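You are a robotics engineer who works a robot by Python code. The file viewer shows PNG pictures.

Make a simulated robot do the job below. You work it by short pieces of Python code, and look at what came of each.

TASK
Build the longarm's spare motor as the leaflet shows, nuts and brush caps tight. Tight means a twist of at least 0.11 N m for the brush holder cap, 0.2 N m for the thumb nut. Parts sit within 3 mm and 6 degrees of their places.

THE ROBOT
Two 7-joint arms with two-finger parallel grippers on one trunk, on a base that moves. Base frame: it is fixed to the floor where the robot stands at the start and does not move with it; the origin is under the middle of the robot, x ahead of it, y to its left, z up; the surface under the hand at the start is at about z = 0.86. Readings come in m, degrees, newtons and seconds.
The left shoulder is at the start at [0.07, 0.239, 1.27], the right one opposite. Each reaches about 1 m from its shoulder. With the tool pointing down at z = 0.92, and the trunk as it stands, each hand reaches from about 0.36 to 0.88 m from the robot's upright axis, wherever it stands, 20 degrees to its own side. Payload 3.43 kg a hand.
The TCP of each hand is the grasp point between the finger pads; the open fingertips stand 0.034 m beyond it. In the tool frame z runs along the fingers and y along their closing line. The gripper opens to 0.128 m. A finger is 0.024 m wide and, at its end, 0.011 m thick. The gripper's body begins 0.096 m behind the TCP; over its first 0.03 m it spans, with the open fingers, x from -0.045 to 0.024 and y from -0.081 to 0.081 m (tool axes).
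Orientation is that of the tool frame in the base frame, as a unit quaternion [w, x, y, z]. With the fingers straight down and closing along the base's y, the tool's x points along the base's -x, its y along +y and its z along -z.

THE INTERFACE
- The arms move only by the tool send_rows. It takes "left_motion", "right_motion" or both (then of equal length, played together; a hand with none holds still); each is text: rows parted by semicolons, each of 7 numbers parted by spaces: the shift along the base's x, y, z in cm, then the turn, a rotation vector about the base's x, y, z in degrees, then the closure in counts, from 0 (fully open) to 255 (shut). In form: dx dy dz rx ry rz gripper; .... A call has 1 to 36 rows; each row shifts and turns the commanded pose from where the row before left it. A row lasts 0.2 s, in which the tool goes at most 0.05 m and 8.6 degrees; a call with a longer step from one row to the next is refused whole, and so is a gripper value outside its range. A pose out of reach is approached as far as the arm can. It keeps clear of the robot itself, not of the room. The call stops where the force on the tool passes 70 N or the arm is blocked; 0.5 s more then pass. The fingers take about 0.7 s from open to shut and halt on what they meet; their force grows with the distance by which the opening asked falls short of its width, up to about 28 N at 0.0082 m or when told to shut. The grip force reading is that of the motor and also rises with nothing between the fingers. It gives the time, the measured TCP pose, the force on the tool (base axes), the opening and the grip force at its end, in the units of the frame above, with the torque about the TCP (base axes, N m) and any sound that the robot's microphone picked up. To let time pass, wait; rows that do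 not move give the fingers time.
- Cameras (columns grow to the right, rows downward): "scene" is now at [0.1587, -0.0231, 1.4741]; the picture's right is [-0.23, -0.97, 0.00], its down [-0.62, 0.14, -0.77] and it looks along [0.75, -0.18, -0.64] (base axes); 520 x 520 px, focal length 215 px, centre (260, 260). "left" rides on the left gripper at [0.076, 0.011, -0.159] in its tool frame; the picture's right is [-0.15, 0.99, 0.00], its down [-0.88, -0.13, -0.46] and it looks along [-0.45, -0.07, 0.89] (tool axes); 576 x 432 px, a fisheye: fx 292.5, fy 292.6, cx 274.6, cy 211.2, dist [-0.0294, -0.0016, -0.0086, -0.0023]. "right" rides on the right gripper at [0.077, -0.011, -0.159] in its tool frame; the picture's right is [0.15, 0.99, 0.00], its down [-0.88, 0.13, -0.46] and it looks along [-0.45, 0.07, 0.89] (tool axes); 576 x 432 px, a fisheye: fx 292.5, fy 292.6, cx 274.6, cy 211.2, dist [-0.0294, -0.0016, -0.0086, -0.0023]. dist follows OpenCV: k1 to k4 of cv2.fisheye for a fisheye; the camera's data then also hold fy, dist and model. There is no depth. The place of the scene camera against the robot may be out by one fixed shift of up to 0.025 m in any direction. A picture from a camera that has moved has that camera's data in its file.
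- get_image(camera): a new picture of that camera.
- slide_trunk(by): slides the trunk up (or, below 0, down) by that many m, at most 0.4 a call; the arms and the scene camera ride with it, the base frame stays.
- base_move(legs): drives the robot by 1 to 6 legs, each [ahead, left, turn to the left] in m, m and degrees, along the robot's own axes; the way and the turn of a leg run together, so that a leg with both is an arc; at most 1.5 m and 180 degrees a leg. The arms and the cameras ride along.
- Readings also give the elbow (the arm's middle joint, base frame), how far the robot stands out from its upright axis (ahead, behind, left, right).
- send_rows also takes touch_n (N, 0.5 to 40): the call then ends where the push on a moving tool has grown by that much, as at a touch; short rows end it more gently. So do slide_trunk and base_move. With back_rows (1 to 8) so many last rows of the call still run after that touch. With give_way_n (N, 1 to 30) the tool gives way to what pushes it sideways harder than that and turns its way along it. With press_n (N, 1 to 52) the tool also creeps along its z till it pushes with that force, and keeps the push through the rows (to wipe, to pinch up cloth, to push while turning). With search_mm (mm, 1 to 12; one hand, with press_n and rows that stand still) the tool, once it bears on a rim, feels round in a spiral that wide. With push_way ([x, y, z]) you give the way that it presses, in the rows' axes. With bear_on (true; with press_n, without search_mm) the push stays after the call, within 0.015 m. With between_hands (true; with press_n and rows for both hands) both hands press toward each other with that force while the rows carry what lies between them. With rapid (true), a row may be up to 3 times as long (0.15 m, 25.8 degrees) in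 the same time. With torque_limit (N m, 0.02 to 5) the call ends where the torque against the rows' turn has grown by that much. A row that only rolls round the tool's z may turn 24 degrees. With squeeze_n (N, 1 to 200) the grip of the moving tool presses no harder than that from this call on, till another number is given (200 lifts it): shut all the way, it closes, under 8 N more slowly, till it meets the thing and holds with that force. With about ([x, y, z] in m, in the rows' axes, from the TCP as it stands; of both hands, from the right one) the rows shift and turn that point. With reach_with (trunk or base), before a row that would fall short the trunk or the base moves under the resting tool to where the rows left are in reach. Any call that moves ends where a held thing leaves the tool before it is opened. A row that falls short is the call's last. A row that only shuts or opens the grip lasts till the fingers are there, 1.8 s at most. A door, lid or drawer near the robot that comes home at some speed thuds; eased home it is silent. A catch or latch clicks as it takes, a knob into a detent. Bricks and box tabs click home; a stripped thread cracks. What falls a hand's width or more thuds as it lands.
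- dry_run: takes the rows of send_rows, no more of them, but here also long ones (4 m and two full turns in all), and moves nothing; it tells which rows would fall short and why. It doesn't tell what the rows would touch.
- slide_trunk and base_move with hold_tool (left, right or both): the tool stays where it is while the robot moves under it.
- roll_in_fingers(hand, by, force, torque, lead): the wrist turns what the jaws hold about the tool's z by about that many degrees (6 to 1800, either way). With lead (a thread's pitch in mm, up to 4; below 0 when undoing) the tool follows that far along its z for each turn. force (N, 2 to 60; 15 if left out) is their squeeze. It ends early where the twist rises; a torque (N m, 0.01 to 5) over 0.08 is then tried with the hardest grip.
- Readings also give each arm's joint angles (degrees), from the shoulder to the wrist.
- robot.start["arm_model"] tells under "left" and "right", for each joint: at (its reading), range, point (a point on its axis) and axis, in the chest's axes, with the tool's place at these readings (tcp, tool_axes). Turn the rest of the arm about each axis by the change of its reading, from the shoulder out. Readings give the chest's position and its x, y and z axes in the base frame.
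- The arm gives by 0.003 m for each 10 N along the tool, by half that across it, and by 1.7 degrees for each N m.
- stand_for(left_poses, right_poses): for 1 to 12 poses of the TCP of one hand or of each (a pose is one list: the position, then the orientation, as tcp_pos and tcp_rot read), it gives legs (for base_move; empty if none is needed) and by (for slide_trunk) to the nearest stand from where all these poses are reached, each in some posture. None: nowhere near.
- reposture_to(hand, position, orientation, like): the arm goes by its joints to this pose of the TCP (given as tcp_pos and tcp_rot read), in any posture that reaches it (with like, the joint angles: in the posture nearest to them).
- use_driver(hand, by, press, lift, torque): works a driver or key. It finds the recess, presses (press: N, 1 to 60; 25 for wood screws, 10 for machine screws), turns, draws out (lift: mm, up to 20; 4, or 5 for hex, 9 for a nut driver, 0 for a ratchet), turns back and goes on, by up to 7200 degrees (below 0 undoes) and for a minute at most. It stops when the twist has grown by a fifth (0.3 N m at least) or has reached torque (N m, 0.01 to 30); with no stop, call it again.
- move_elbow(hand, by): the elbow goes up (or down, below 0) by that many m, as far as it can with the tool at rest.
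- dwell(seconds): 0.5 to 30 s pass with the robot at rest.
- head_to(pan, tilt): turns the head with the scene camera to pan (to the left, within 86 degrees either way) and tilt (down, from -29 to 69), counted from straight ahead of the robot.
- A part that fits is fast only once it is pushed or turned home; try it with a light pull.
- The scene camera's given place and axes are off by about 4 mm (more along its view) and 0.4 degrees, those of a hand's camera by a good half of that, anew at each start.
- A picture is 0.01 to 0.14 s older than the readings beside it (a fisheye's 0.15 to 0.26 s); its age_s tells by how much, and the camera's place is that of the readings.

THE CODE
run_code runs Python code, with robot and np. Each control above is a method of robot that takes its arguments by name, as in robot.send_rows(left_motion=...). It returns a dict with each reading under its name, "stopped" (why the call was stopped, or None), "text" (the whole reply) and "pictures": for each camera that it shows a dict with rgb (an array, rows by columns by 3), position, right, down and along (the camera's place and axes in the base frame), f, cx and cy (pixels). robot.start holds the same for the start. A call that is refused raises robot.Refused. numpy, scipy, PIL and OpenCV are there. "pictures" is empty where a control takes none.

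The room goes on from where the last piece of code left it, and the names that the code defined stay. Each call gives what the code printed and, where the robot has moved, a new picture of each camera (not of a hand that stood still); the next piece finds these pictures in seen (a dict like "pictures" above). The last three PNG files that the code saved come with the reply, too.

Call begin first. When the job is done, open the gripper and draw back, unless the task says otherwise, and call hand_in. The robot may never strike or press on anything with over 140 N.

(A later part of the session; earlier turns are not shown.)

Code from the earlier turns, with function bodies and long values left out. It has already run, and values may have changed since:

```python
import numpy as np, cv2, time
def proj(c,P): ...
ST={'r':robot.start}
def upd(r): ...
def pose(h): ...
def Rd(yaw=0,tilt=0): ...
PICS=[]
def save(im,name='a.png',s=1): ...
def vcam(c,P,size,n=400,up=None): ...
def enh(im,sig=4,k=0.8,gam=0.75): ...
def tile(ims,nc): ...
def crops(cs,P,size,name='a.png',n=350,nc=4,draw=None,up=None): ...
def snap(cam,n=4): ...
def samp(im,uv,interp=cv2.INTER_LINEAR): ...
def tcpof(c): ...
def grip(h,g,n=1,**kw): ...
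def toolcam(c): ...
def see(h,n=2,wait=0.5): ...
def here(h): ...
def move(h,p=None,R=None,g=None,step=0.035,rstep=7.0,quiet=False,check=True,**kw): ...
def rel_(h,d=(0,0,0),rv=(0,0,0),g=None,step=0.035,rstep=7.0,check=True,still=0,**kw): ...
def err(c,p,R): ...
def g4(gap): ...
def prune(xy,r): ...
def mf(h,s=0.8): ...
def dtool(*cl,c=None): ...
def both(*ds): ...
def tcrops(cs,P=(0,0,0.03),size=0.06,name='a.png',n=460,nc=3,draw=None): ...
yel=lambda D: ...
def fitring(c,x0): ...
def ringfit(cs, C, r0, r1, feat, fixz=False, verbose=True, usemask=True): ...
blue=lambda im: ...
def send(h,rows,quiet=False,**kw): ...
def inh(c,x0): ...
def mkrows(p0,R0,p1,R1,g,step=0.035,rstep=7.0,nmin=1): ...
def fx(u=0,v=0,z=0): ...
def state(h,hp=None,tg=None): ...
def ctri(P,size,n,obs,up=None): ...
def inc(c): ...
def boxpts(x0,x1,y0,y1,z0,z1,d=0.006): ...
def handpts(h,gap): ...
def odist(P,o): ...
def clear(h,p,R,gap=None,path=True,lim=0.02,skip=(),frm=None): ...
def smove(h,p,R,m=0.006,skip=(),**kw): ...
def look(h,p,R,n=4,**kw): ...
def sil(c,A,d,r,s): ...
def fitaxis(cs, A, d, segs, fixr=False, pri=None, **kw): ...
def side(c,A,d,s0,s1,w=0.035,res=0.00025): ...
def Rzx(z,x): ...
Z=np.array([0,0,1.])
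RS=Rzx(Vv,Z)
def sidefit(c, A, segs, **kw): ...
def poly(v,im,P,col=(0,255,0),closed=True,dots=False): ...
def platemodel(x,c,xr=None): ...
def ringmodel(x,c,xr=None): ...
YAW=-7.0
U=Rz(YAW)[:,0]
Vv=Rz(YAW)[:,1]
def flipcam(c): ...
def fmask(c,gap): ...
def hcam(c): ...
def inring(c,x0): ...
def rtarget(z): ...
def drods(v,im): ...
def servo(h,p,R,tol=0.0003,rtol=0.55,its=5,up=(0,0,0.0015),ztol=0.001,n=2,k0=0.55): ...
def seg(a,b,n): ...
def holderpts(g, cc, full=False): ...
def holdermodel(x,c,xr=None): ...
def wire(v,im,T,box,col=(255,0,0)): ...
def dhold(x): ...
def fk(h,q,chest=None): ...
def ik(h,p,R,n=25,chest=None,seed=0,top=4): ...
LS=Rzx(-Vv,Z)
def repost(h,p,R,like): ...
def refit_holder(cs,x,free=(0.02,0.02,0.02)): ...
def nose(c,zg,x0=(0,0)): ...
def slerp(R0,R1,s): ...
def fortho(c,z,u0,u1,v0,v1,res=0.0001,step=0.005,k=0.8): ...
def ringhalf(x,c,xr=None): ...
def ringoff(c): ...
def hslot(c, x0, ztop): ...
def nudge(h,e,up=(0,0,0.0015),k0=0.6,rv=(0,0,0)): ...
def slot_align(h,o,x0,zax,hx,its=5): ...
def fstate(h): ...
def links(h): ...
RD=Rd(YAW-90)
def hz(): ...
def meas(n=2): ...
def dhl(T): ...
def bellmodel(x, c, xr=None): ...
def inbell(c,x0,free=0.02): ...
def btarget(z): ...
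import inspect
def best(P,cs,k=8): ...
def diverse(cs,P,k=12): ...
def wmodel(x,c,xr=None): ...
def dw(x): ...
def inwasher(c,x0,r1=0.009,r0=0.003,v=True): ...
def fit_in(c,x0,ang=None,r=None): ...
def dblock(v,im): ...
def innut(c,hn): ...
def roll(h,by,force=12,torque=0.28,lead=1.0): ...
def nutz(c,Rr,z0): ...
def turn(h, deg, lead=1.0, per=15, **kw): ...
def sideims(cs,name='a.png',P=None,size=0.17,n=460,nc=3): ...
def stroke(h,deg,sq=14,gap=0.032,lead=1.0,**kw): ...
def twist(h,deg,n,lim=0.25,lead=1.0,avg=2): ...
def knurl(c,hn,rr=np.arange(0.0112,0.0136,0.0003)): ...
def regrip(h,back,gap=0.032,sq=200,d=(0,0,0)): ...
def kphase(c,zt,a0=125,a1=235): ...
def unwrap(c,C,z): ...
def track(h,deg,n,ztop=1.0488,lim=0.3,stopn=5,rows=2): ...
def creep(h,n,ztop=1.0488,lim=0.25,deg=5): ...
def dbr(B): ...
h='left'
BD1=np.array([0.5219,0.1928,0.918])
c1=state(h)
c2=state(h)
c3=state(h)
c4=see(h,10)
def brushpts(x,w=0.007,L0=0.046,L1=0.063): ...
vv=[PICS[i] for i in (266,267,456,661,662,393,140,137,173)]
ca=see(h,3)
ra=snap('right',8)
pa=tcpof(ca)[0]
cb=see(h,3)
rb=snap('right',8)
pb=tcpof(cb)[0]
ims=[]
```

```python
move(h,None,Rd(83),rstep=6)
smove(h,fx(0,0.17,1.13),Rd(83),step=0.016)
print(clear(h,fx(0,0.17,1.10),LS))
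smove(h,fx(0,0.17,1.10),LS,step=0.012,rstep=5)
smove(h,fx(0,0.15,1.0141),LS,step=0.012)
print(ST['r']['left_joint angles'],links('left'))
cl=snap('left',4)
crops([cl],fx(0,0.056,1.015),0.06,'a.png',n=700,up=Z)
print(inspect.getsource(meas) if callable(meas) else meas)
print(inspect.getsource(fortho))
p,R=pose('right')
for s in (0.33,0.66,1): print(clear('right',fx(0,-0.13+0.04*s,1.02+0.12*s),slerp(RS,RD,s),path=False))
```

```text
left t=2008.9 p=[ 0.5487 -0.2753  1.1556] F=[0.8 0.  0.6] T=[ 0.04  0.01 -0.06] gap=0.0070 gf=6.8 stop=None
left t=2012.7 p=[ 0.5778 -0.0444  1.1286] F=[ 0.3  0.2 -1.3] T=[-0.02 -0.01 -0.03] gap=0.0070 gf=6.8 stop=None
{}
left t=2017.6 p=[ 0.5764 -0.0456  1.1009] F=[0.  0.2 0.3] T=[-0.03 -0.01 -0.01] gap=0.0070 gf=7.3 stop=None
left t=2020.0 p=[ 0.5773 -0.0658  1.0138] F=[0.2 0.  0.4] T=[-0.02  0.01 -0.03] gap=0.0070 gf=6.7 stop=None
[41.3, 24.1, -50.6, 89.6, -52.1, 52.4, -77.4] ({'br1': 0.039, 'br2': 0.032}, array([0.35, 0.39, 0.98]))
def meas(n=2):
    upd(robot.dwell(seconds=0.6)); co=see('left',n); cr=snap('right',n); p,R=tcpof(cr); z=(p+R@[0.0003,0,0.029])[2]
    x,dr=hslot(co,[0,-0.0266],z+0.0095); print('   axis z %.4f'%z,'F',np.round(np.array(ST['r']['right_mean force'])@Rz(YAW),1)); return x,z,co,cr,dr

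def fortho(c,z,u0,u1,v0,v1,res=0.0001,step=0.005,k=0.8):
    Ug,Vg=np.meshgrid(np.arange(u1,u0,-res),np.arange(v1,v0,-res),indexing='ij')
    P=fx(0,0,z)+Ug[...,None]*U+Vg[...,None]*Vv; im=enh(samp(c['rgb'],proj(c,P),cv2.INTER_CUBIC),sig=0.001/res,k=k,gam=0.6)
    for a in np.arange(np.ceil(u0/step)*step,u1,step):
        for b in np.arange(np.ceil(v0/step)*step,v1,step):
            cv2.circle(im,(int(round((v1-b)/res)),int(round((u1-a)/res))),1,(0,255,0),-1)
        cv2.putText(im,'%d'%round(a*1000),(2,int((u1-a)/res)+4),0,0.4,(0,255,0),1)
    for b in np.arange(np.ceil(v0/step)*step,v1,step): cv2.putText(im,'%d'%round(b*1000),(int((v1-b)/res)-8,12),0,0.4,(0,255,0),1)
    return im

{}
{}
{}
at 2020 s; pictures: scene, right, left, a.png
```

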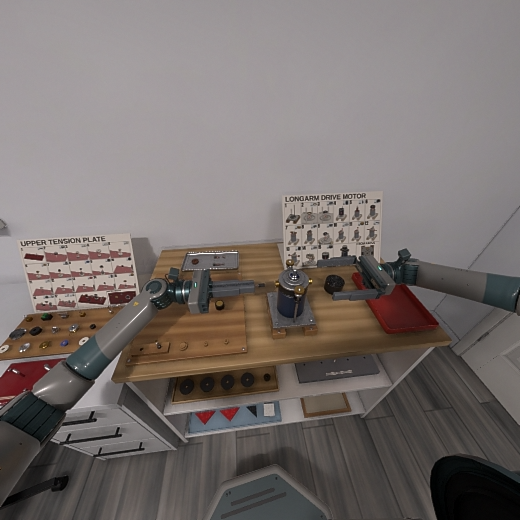

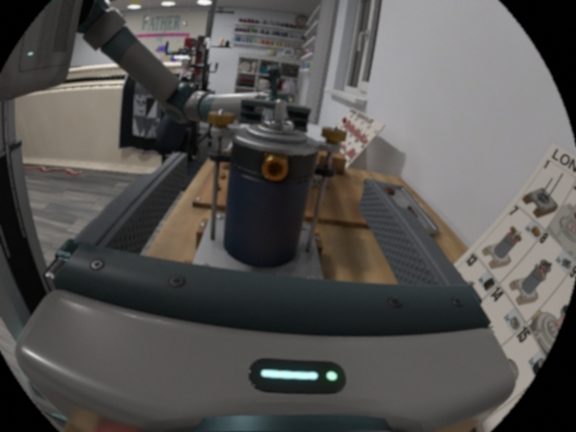

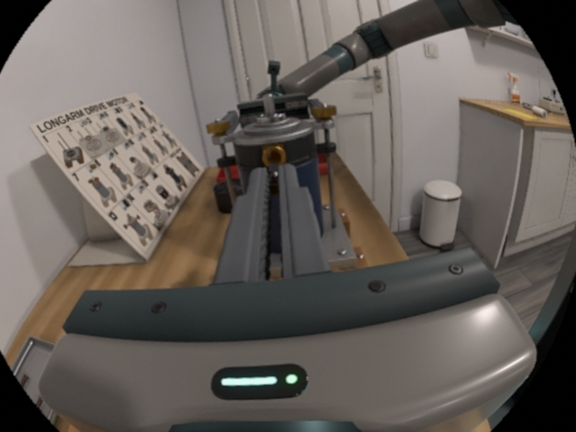

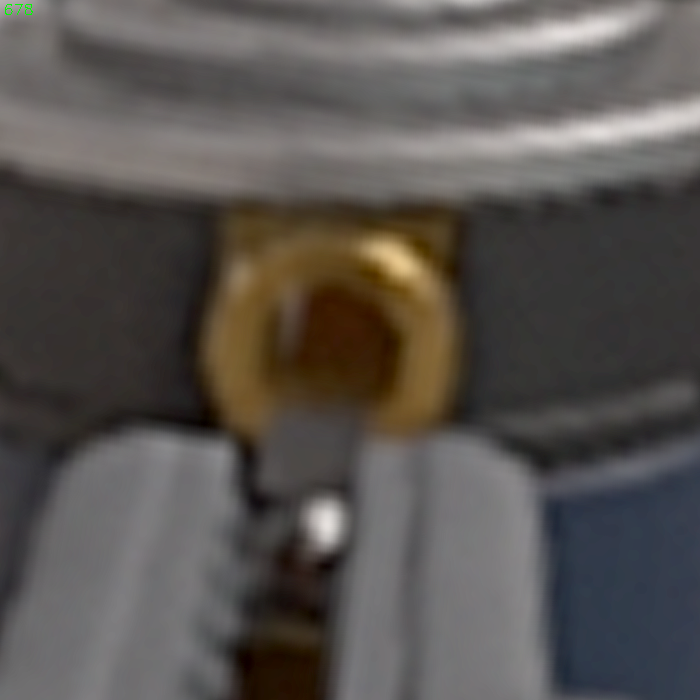

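```python
smove('right',fx(0,-0.13,1.13),RS)
smove('right',fx(0,-0.10,1.13),RD)
smove('right',fx(0,-0.055,1.095),RD,step=0.015)
co=see('right',6); print(co['nloc'],tcpof(co)[0])
save(fortho(co,1.015,-0.02,0.02,0.035,0.13),'a.png')
print(links('right'))
```

```text
right t=2021.9 p=[ 0.5437 -0.3442  1.1295] F=[0.8 0.8 0.3] T=[0.04 0.02 0.02] gap=0.1278 gf=0.1 stop=None
right t=2025.6 p=[ 0.5446 -0.3142  1.1304] F=[0.8 0.7 1. ] T=[-0.04 -0.01  0.  ] gap=0.1278 gf=0.0 stop=None
right t=2027.2 p=[ 0.549  -0.2692  1.0953] F=[-0.5  0.2 -0.2] T=[0.02 0.   0.01] gap=0.1278 gf=0.1 stop=None
240 [ 0.5491 -0.2687  1.0948]
({}, array([ 0.36, -0.55,  1.31]))
at 2028 s; pictures: scene, right, left, a.png
```

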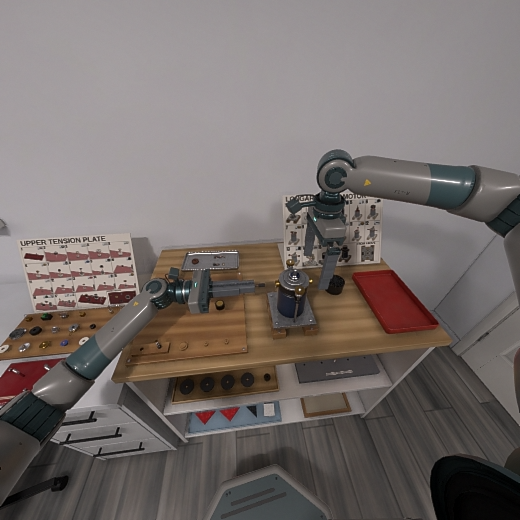

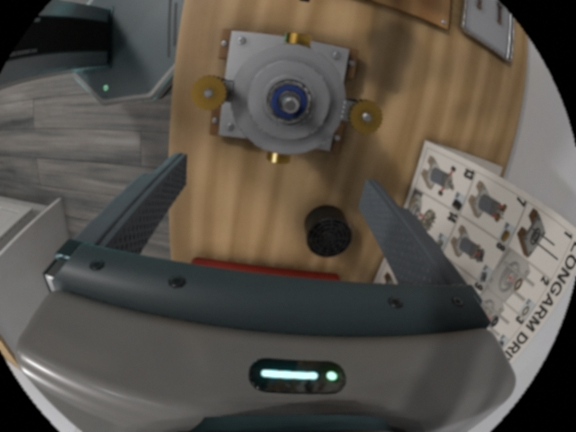

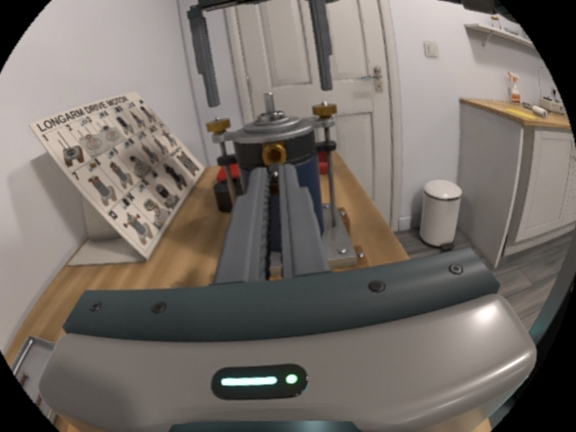

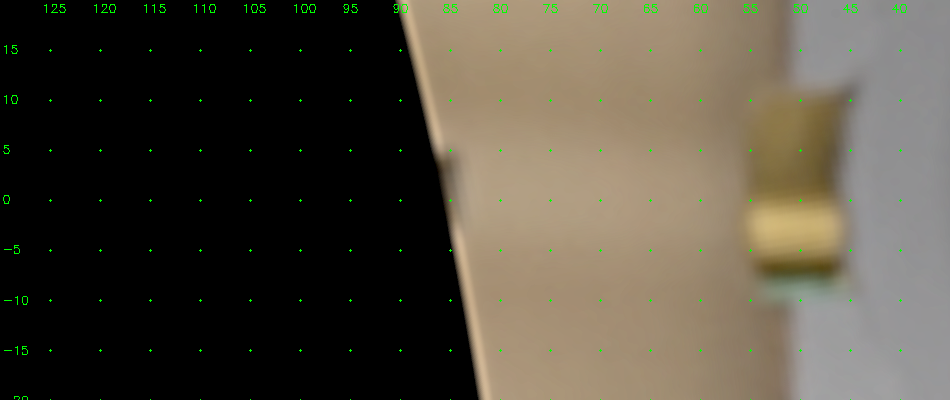

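```python
smove('right',fx(0,-0.012,1.095),RD,step=0.012)
move('left',fx(0,0.126,1.0141),LS,step=0.006,touch_n=3)
co=see('right',6); print(co['nloc'],tcpof(co)[0]); cl=snap('left',6); fstate('left')
save(fortho(co,1.015,-0.02,0.02,0.035,0.125),'a.png')
save(fortho(co,1.0185,-0.02,0.02,0.035,0.125),'c.png')
tcrops([cl],P=(0,0,0.06),size=0.04,name='b.png',n=800)
```

```text
right t=2030.1 p=[ 0.5563 -0.2283  1.0957] F=[-0.3  0.5  0. ] T=[0.02 0.   0.01] gap=0.1278 gf=0.0 stop=None
left t=2031.9 p=[ 0.5719 -0.0898  1.014 ] F=[-0.5  0.   0.2] T=[-0.01  0.02  0.  ] gap=0.0070 gf=6.5 stop=None
148 [ 0.5564 -0.2273  1.0956]
  uvz [  -0.8  125.4 1014.1] F uvz [-0.  -0.1 -0. ] T [0.0, 0.02, -0.01] gap 0.007 gf 7.0
at 2033 s; pictures: scene, right, left, a.png, c.png, b.png
```

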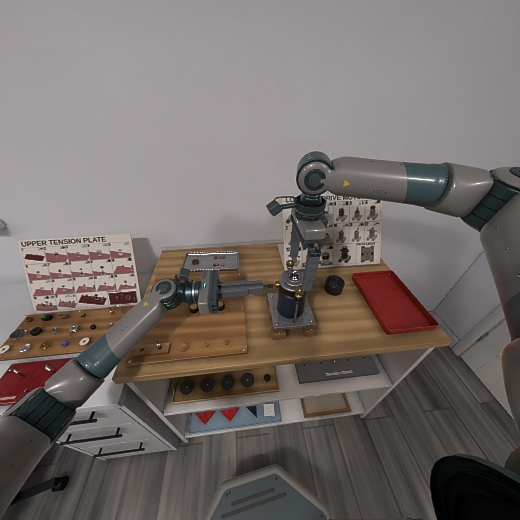

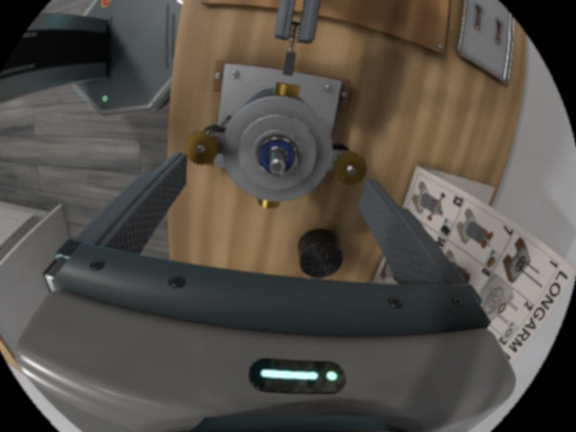

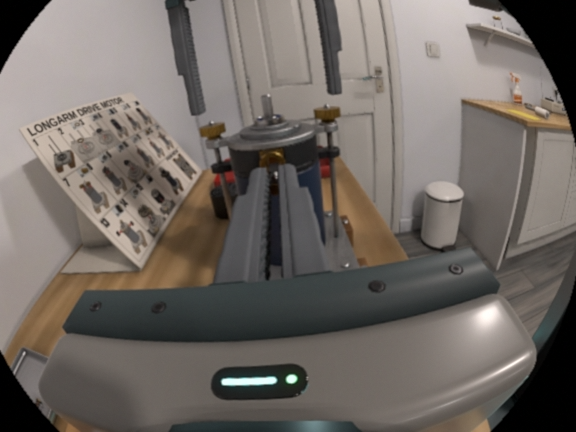

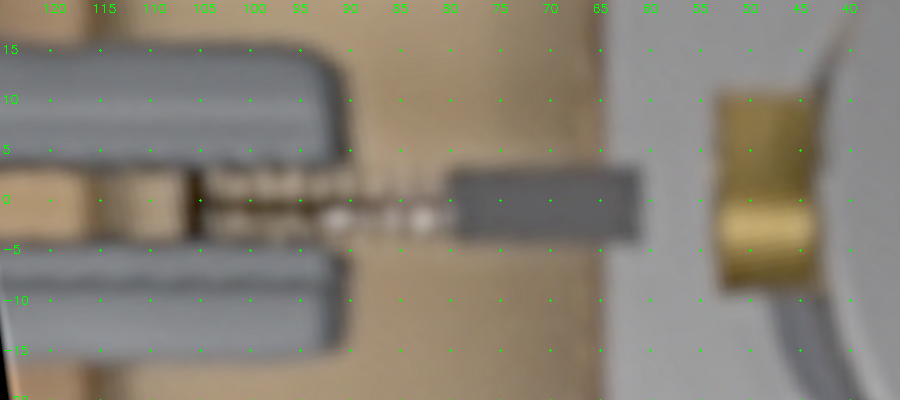

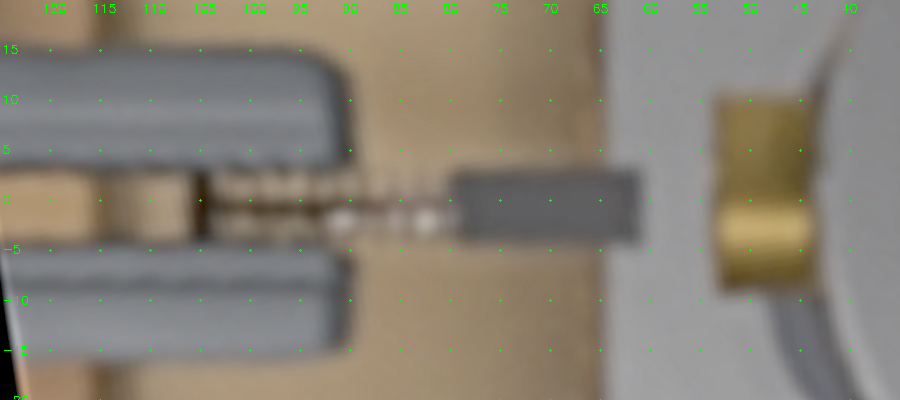

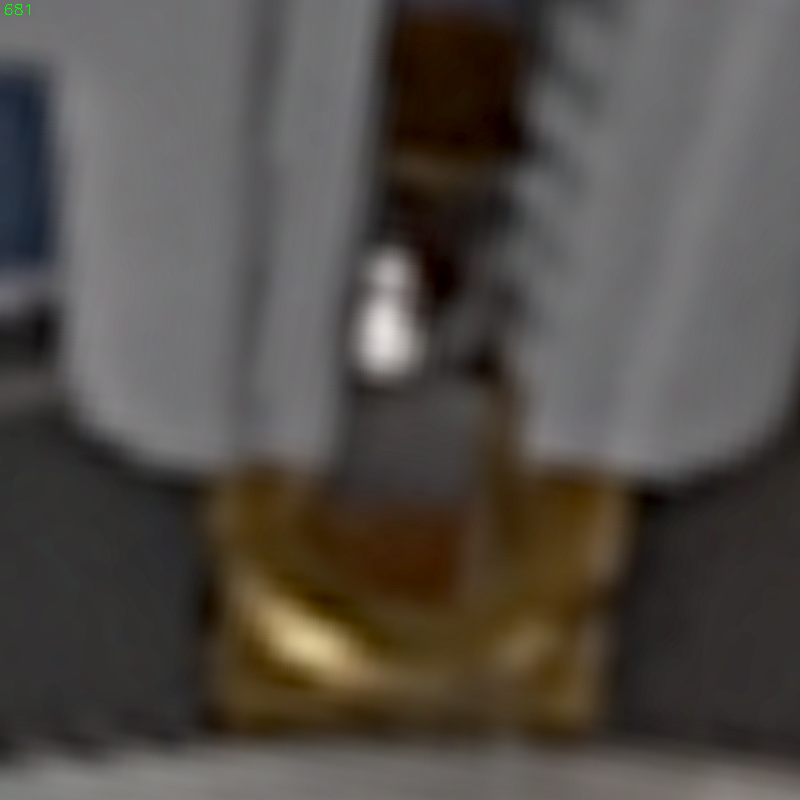

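```python
def tortho(c,z,x0=-0.014,x1=0.014,y0=-0.014,y1=0.014,res=0.00005,step=0.002):
    tc=toolcam(c)
    X,Y=np.meshgrid(np.arange(x1,x0,-res),np.arange(y0,y1,res),indexing='ij')
    P=np.stack([X,Y,np.full_like(X,z)],-1); im=enh(samp(c['rgb'],proj(tc,P),cv2.INTER_CUBIC),sig=0.001/res,k=0.8,gam=0.6)
    for a in np.arange(x0,x1+1e-9,step):
        for b in np.arange(y0,y1+1e-9,step): cv2.circle(im,(int(round((b-y0)/res)),int(round((x1-a)/res))),1,(0,255,0),-1)
        cv2.putText(im,'%d'%round(a*1000),(2,int((x1-a)/res)+4),0,0.4,(0,255,0),1)
    for b in np.arange(y0,y1,step): cv2.putText(im,'%d'%round(b*1000),(int((b-y0)/res)-6,12),0,0.4,(0,255,0),1)
    return im
ims=[tortho(cl,0.0712),tortho(cl,0.0633),tortho(PICS[678],0.0712+0.0245),tortho(c4,0.0633)]
hh=min(i.shape[0] for i in ims); ww=min(i.shape[1] for i in ims)
save(tile([i[:hh,:ww] for i in ims],2),'a.png'); print(PICS[678]['tcp'][0],cl['tcp'][0])
```

```text
[ 0.5773 -0.0658  1.0138] [ 0.5717 -0.09    1.0141]
at 2033 s; pictures: a.png
```

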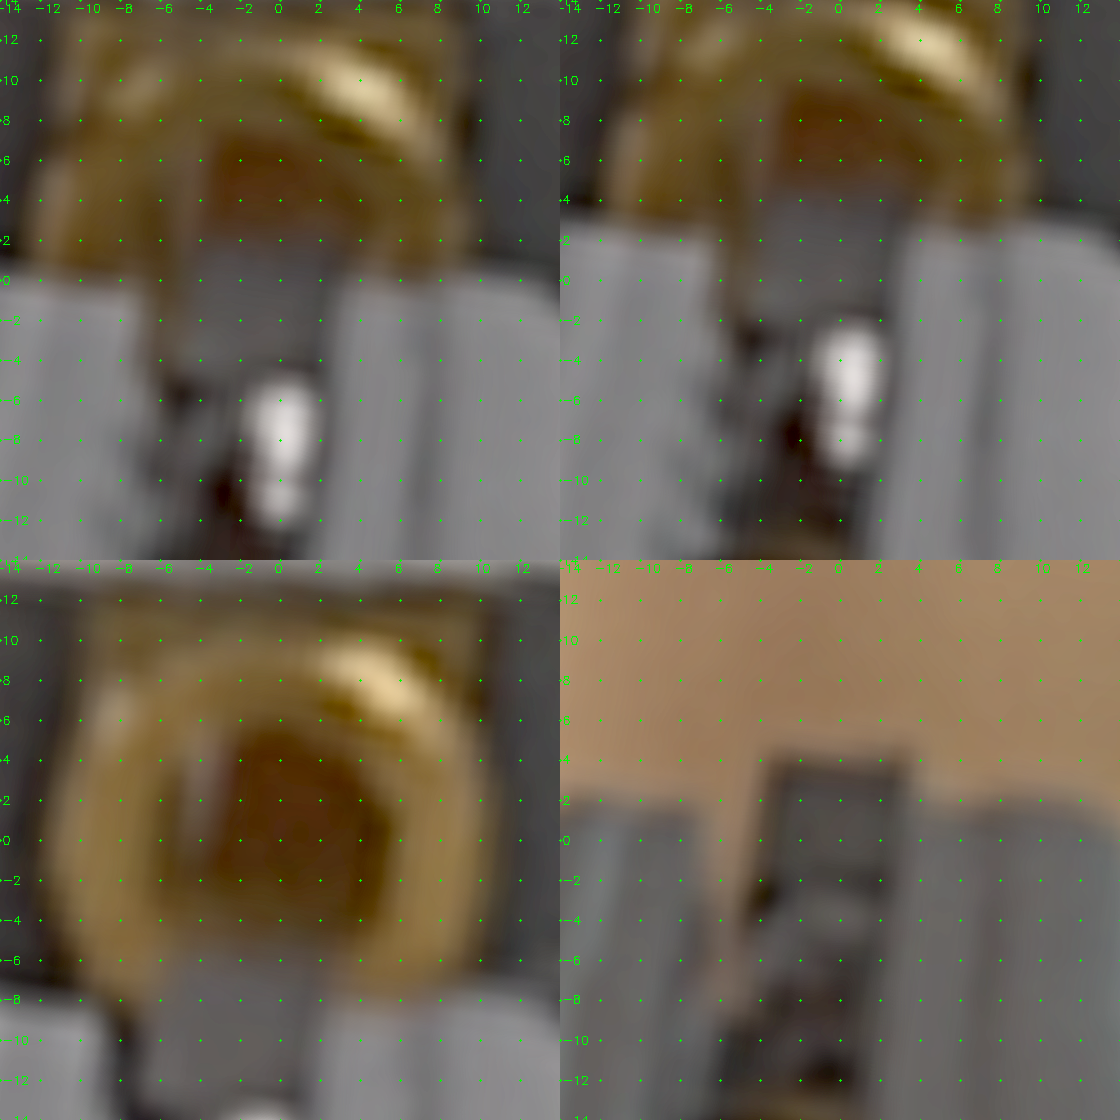

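```python
h='left'
def uvz(u,v,z): return u*U+v*Vv+z*Z
def lookL(zface,name='a.png',v1=0.115):
    upd(robot.dwell(seconds=0.5)); co=see('right',4,0.5); cl=snap('left',6); fstate('left')
    a=fortho(co,1.015,-0.014,0.014,0.035,v1,res=0.0001); b=tortho(cl,zface)
    a=cv2.copyMakeBorder(a,0,b.shape[0]-a.shape[0],0,0,cv2.BORDER_CONSTANT); save(np.hstack([a,b]),name); return co,cl
rel_(h,uvz(0.0012,-0.0055,0.0005),step=0.0015,touch_n=2.5)
co,cl=lookL(0.0657)
```

```text
left t=2034.6 p=[ 0.572  -0.0953  1.0136] F=[ 0.1 -0.2  0.5] T=[0. 0. 0.] gap=0.0070 gf=7.1 stop=None
  uvz [   0.4  119.9 1013.6] F uvz [-0.  -0.1 -0. ] T [-0.01, -0.01, 0.01] gap 0.007 gf 6.8
at 2036 s; pictures: scene, left, a.png
```

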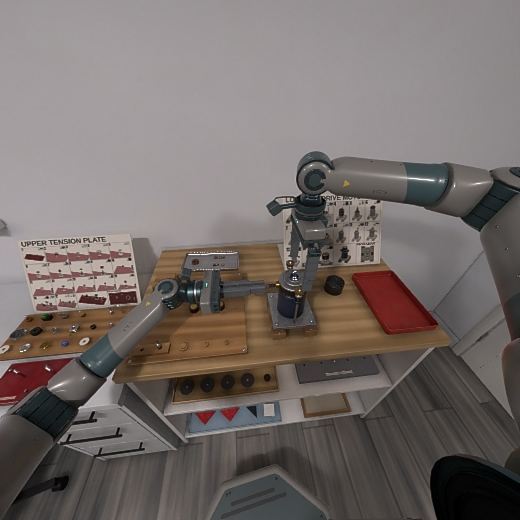

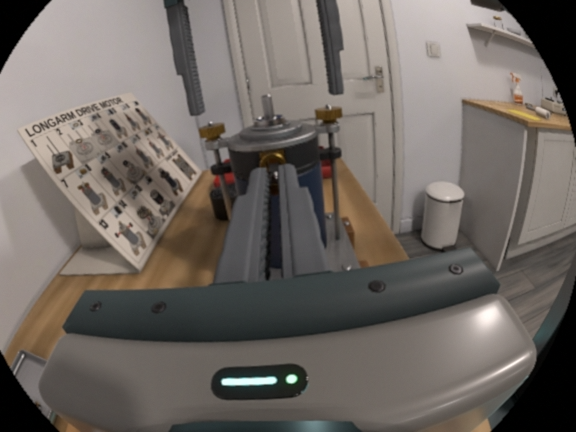

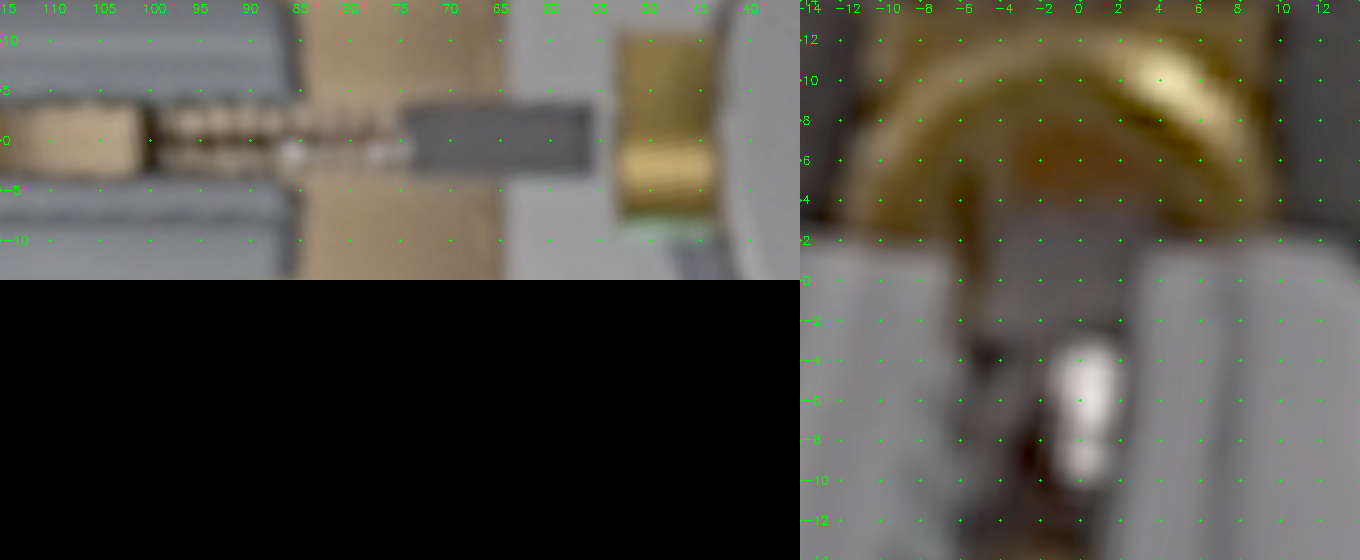

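```python
rel_(h,uvz(0.0004,-0.0008,0.0008))
co,cl=lookL(0.0649)
```

```text
left t=2037.4 p=[ 0.5719 -0.0985  1.0165] F=[-0.6  0.5  0.2] T=[-0.01  0.02 -0.01] gap=0.0070 gf=7.0 stop=None
  uvz [   0.8  117.5 1016.4] F uvz [-0.  -0.   0.1] T [0.01, 0.0, -0.01] gap 0.007 gf 6.0
at 2039 s; pictures: scene, left, a.png
```

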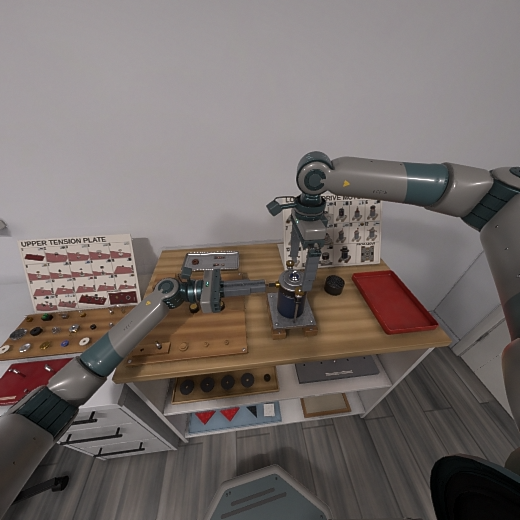

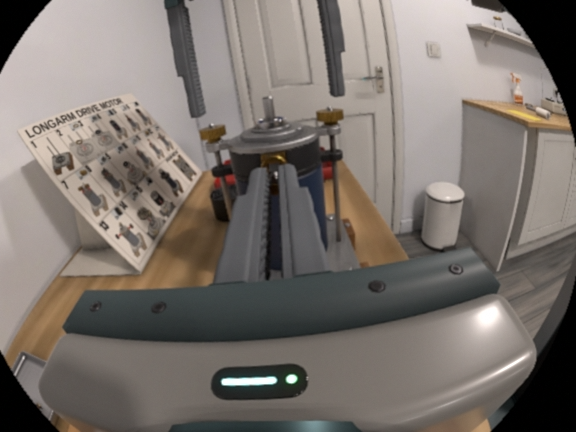

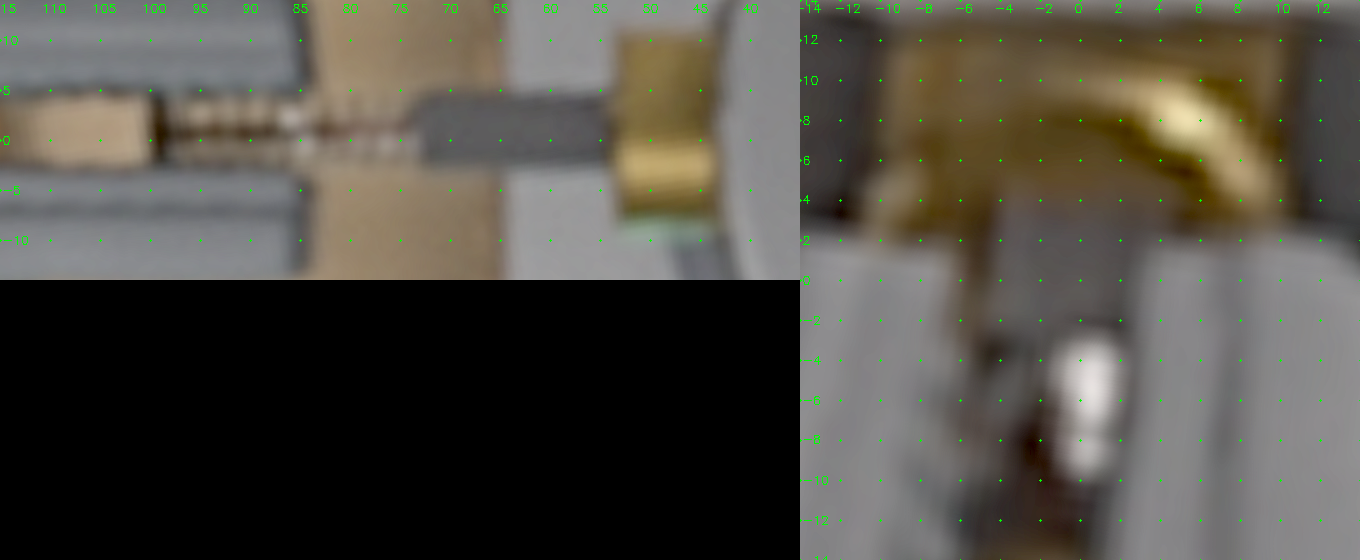

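```python
def nosefit(c,zf,x0=(0.001,0),ref=None):
    # register the nose/holder patch (above the fingers) against a reference ortho-patch
    tc=toolcam(c); res=0.0001
    X,Y=np.meshgrid(np.arange(0.020,-0.002,-res),np.arange(-0.016,0.016,res),indexing='ij')
    P=np.stack([X,Y,np.full_like(X,zf)],-1); return samp(c['rgb'],proj(tc,P),cv2.INTER_CUBIC).astype(np.float32)
ids=[i for i in range(678,len(PICS) if isinstance(PICS,list) else max(PICS)+1) if PICS[i]['cam']=='left']; print(ids)
cA=PICS[ids[-2]]
T=nosefit(cA,0.0657)[55:135,35:285]   # x 14.5..6.5
def nosepos(c,zf):
    I=nosefit(c,zf); m=cv2.matchTemplate(cv2.GaussianBlur(I,(0,0),3),cv2.GaussianBlur(T,(0,0),3),cv2.TM_CCOEFF_NORMED); k=np.unravel_index(np.argmax(m),m.shape)
    return np.round([1.75-(k[0]-55)*0.1,-1.0+(k[1]-35)*0.1,m.max()],2)
for i,zf in zip(ids,(0.0957,0.0712,0.0657,0.0641)): print(i,nosepos(PICS[i],zf))
send(h,[list(uvz(0,0.0012,0.0005)*100)+[0,0,0,255],list(uvz(0,0,-0.0012)*100)+[0,0,0,255]])
co,cl=lookL(0.0653); print(nosepos(cl,0.0653))
```

```text
[678, 681, 683, 685]
678 [-0.45 -0.3   0.95]
681 [ 1.45 -1.4   0.97]
683 [ 1.75 -1.    1.  ]
685 [ 0.25 -0.2   0.95]
left t=2040.4 p=[ 0.5723 -0.0958  1.0163] F=[ 0.1 -0.5  0. ] T=[ 0.01 -0.01 -0.01] gap=0.0070 gf=6.8 stop=None
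  uvz [   0.4  119.7 1016.3] F uvz [ 0.1 -0.1  0.2] T [0.0, 0.01, 0.02] gap 0.007 gf 6.9
[ 1.25 -0.3   0.96]
at 2042 s; pictures: scene, a.png
```

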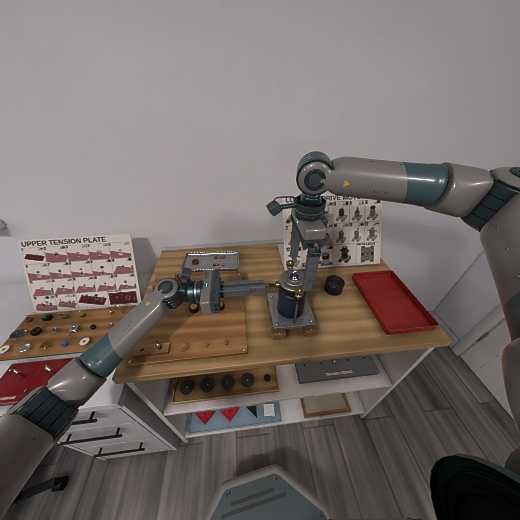

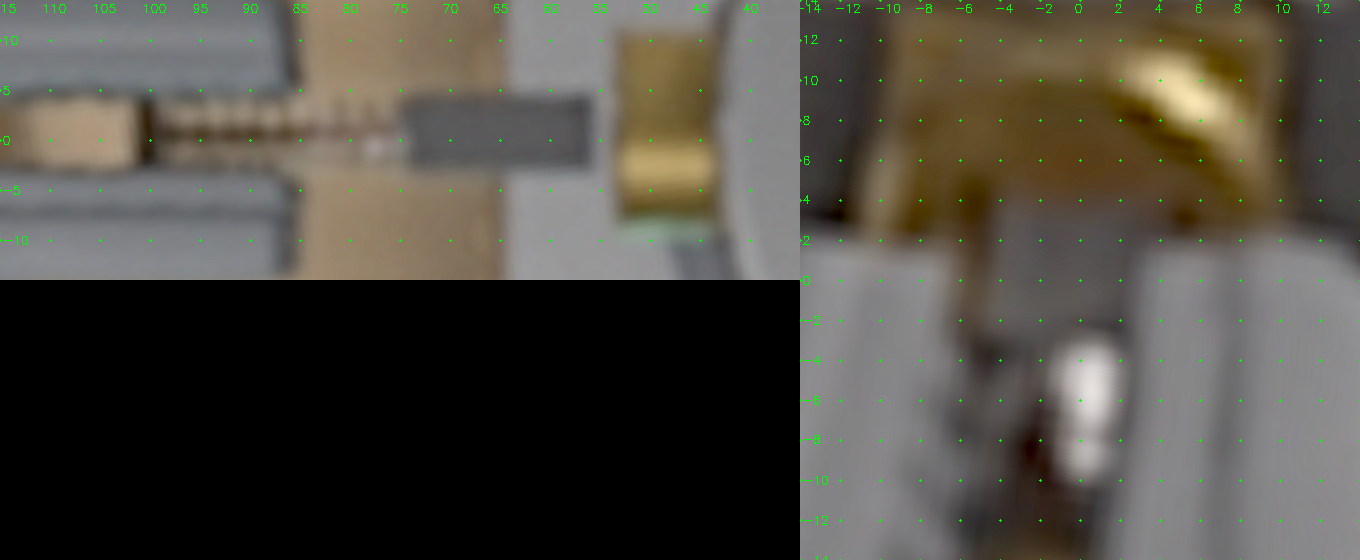

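```python
r=rel_(h,uvz(0,-0.012,0),step=0.001,touch_n=2)
zf=0.0658-(0.1197-((pose(h)[0]-fx(0,0,0))@Vv))
co,cl=lookL(zf); print(zf,nosepos(cl,zf))
```

```text
left t=2044.8 p=[ 0.5719 -0.1079  1.0146] F=[-0.2 -0.5  0. ] T=[-0.03  0.01 -0.03] gap=0.0070 gf=6.9 stop=None
  uvz [   1.7  107.1 1014.6] F uvz [-0.3  0.2  0.2] T [0.0, 0.0, -0.01] gap 0.007 gf 6.8
0.053696899113020585 [1.55 0.4  0.97]
at 2047 s; pictures: scene, left, a.png
```

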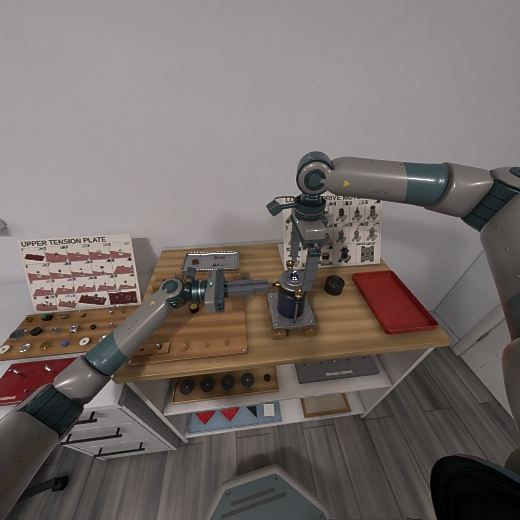

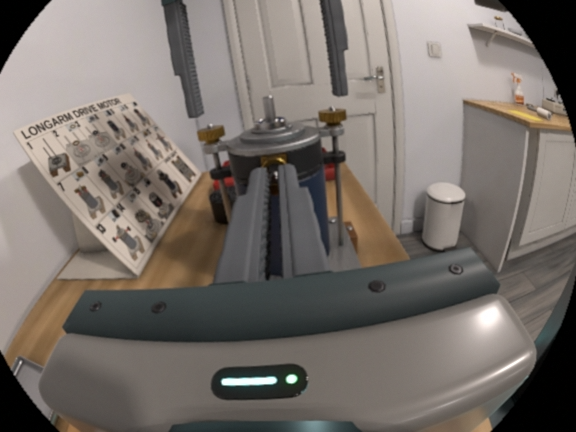

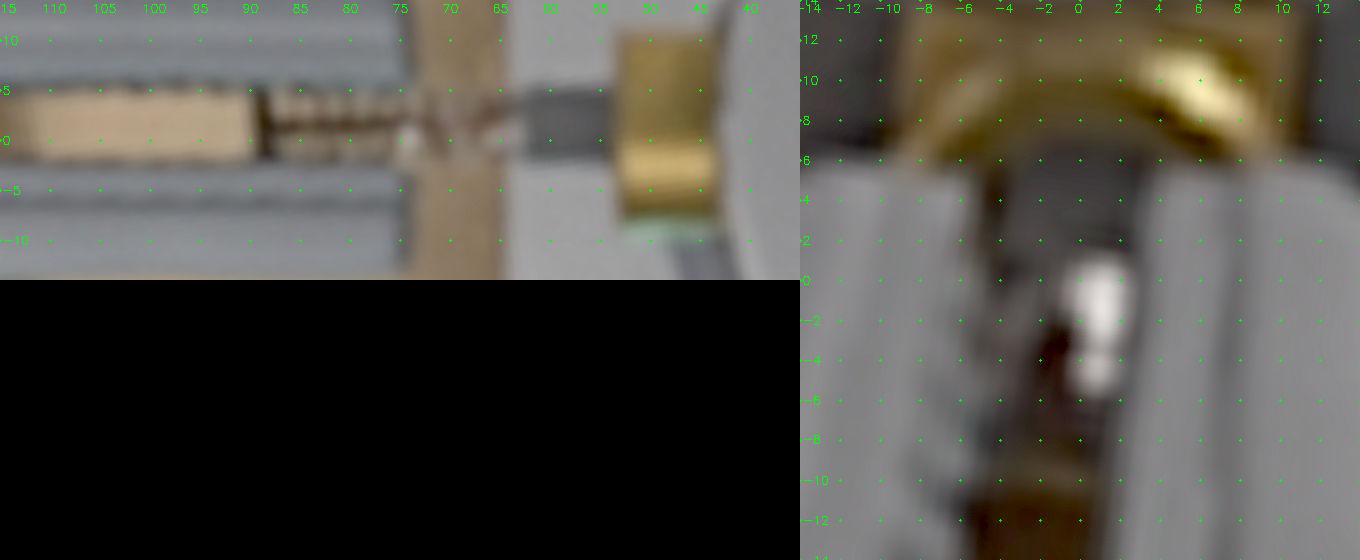

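```python
r=rel_(h,uvz(-0.0004,-0.002,0.0002),step=0.001,touch_n=2)
if not r['stopped']: r=rel_(h,uvz(0,-0.008,0),step=0.001,touch_n=2)
zf=0.0658-(0.1197-((pose(h)[0]-fx(0,0,0))@Vv))
co,cl=lookL(zf); print(zf,nosepos(cl,zf))
```

```text
left t=2047.7 p=[ 0.5713 -0.1088  1.015 ] F=[-0.1 -0.5  0.1] T=[-0.01  0.01 -0.03] gap=0.0070 gf=6.9 stop=None
left t=2049.8 p=[ 0.5694 -0.1179  1.015 ] F=[ 0.6 -0.7  0.9] T=[-0.02  0.03  0.03] gap=0.0070 gf=7.2 stop=None
  uvz [   0.2   97.4 1014.9] F uvz [ 0.3 -0.1  0.7] T [-0.04, 0.02, -0.01] gap 0.007 gf 7.4
0.043466764238094494 [ 2.05 -1.    0.66]
at 2052 s; pictures: scene, left, a.png
```

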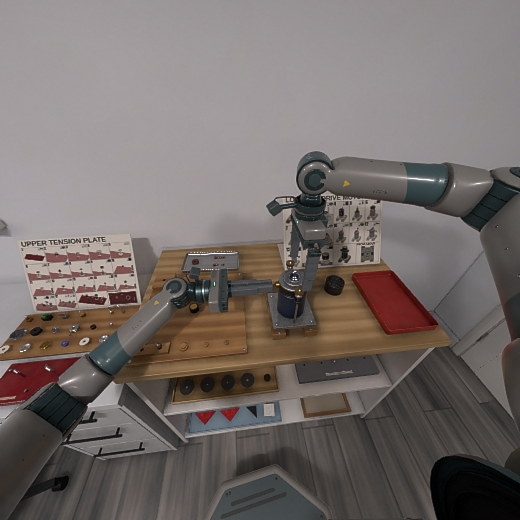

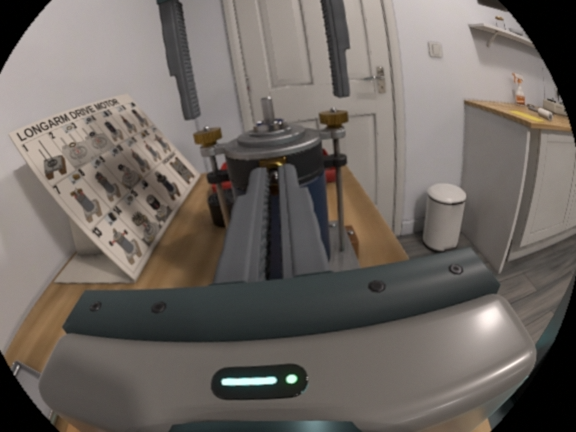

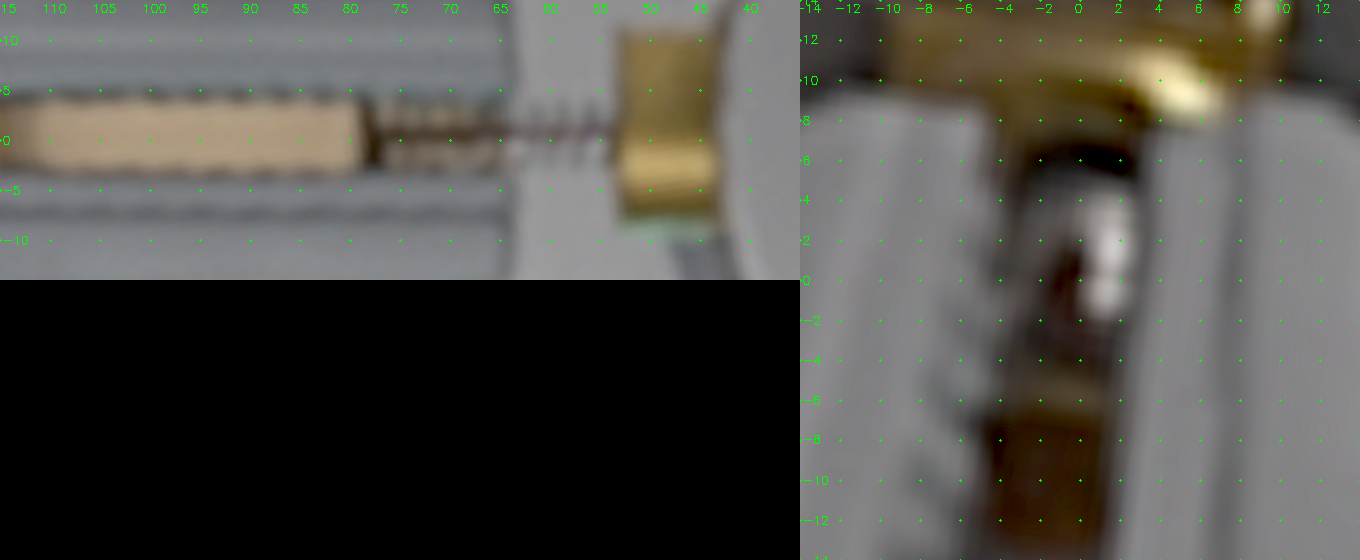

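```python
r=rel_(h,uvz(0,-0.002,0.0004),step=0.001,touch_n=2.5)
if not r['stopped']: r=rel_(h,uvz(0,-0.007,0),step=0.001,touch_n=2.5)
zf=0.0658-(0.1197-((pose(h)[0]-fx(0,0,0))@Vv))
co,cl=lookL(zf)
```

```text
left t=2052.4 p=[ 0.5699 -0.1182  1.0156] F=[-0.3  0.1  0.8] T=[ 0.01 -0.02  0.01] gap=0.0070 gf=6.9 stop=None
left t=2054.3 p=[ 0.5685 -0.1263  1.0153] F=[ 0.8  0.5 -0.3] T=[0.   0.04 0.02] gap=0.0070 gf=6.9 stop=None
  uvz [   0.5   88.7 1015.3] F uvz [ 0.3 -0.2  0.2] T [0.01, 0.01, 0.03] gap 0.007 gf 6.7
at 2056 s; pictures: scene, left, a.png
```

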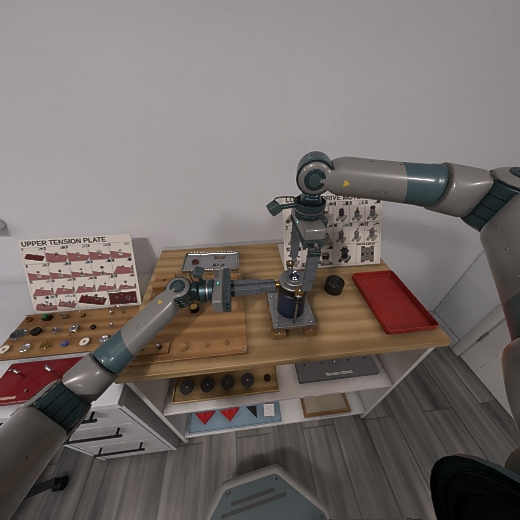

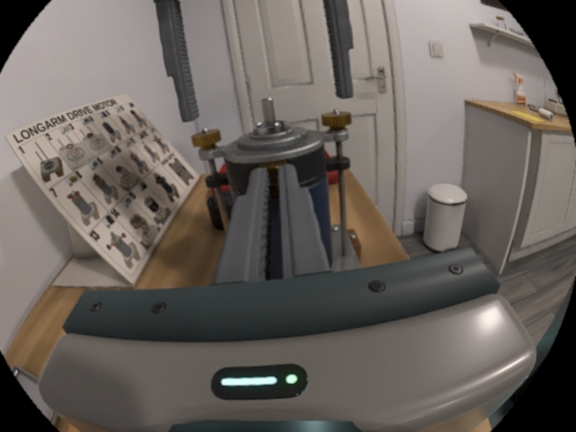

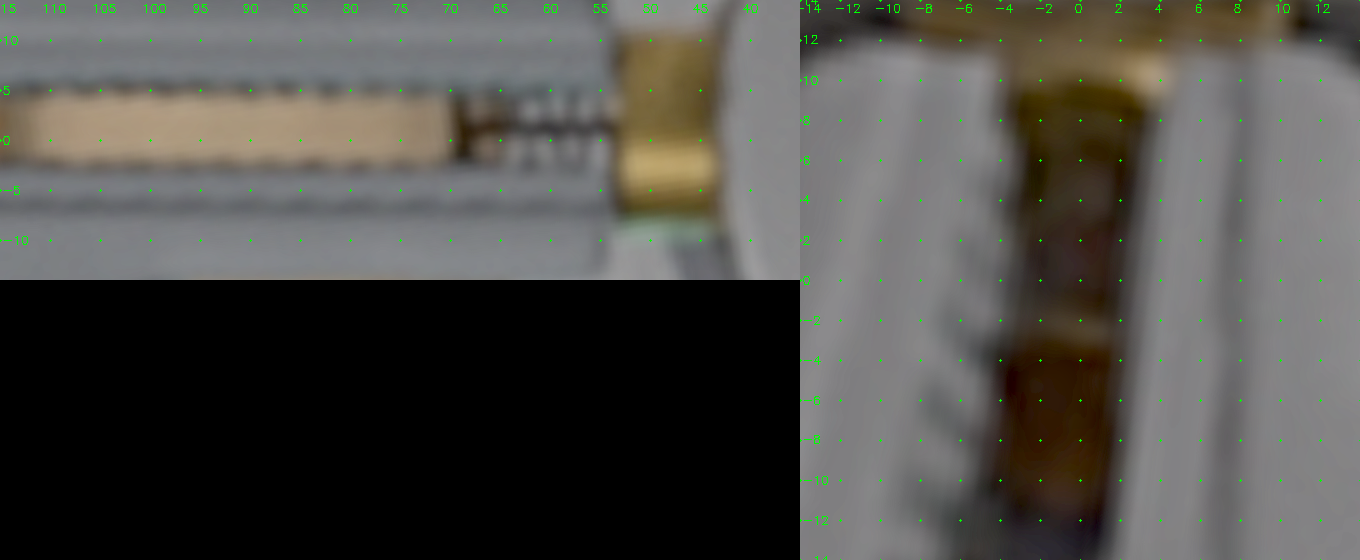

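```python
grip(h,g4(0.016),3)
rel_(h,uvz(0,0.024,0),step=0.003)
grip(h,255,3,squeeze_n=10)
co,cl=lookL(0.058,'b.png')
r=rel_(h,uvz(0,-0.0215,0),step=0.001,touch_n=2)
co,cl=lookL(0.04)
```

```text
left t=2056.8 p=[ 0.5684 -0.1274  1.0151] F=[-0.6  0.2  0. ] T=[ 0.    0.   -0.03] gap=0.0162 gf=0.1 stop=None
left t=2058.9 p=[ 0.5718 -0.1025  1.0152] F=[0.2 1.1 0.3] T=[ 0.01 -0.02  0.03] gap=0.0162 gf=0.1 stop=None
left t=2060.0 p=[ 0.5713 -0.1022  1.0151] F=[ 0.1 -0.8  0.1] T=[-0.01  0.    0.01] gap=0.0000 gf=17.2 stop=None
  uvz [   0.4  113.2 1015.1] F uvz [-0.2 -0.1 -0.2] T [-0.01, -0.04, 0.01] gap 0.0 gf 17.9
left t=2066.7 p=[ 0.571  -0.1227  1.0145] F=[0.1 1.7 0.4] T=[0.01 0.03 0.  ] gap=0.0000 gf=18.2 stop=stopped in row 22 (left hand): the force on the tool changed by as much as was asked; the commanded pose now 
  uvz [   1.1   93.8 1014.5] F uvz [0.1 1.1 0.3] T [-0.01, -0.02, 0.0] gap 0.0 gf 18.3
at 2069 s; pictures: scene, left, b.png, a.png
```

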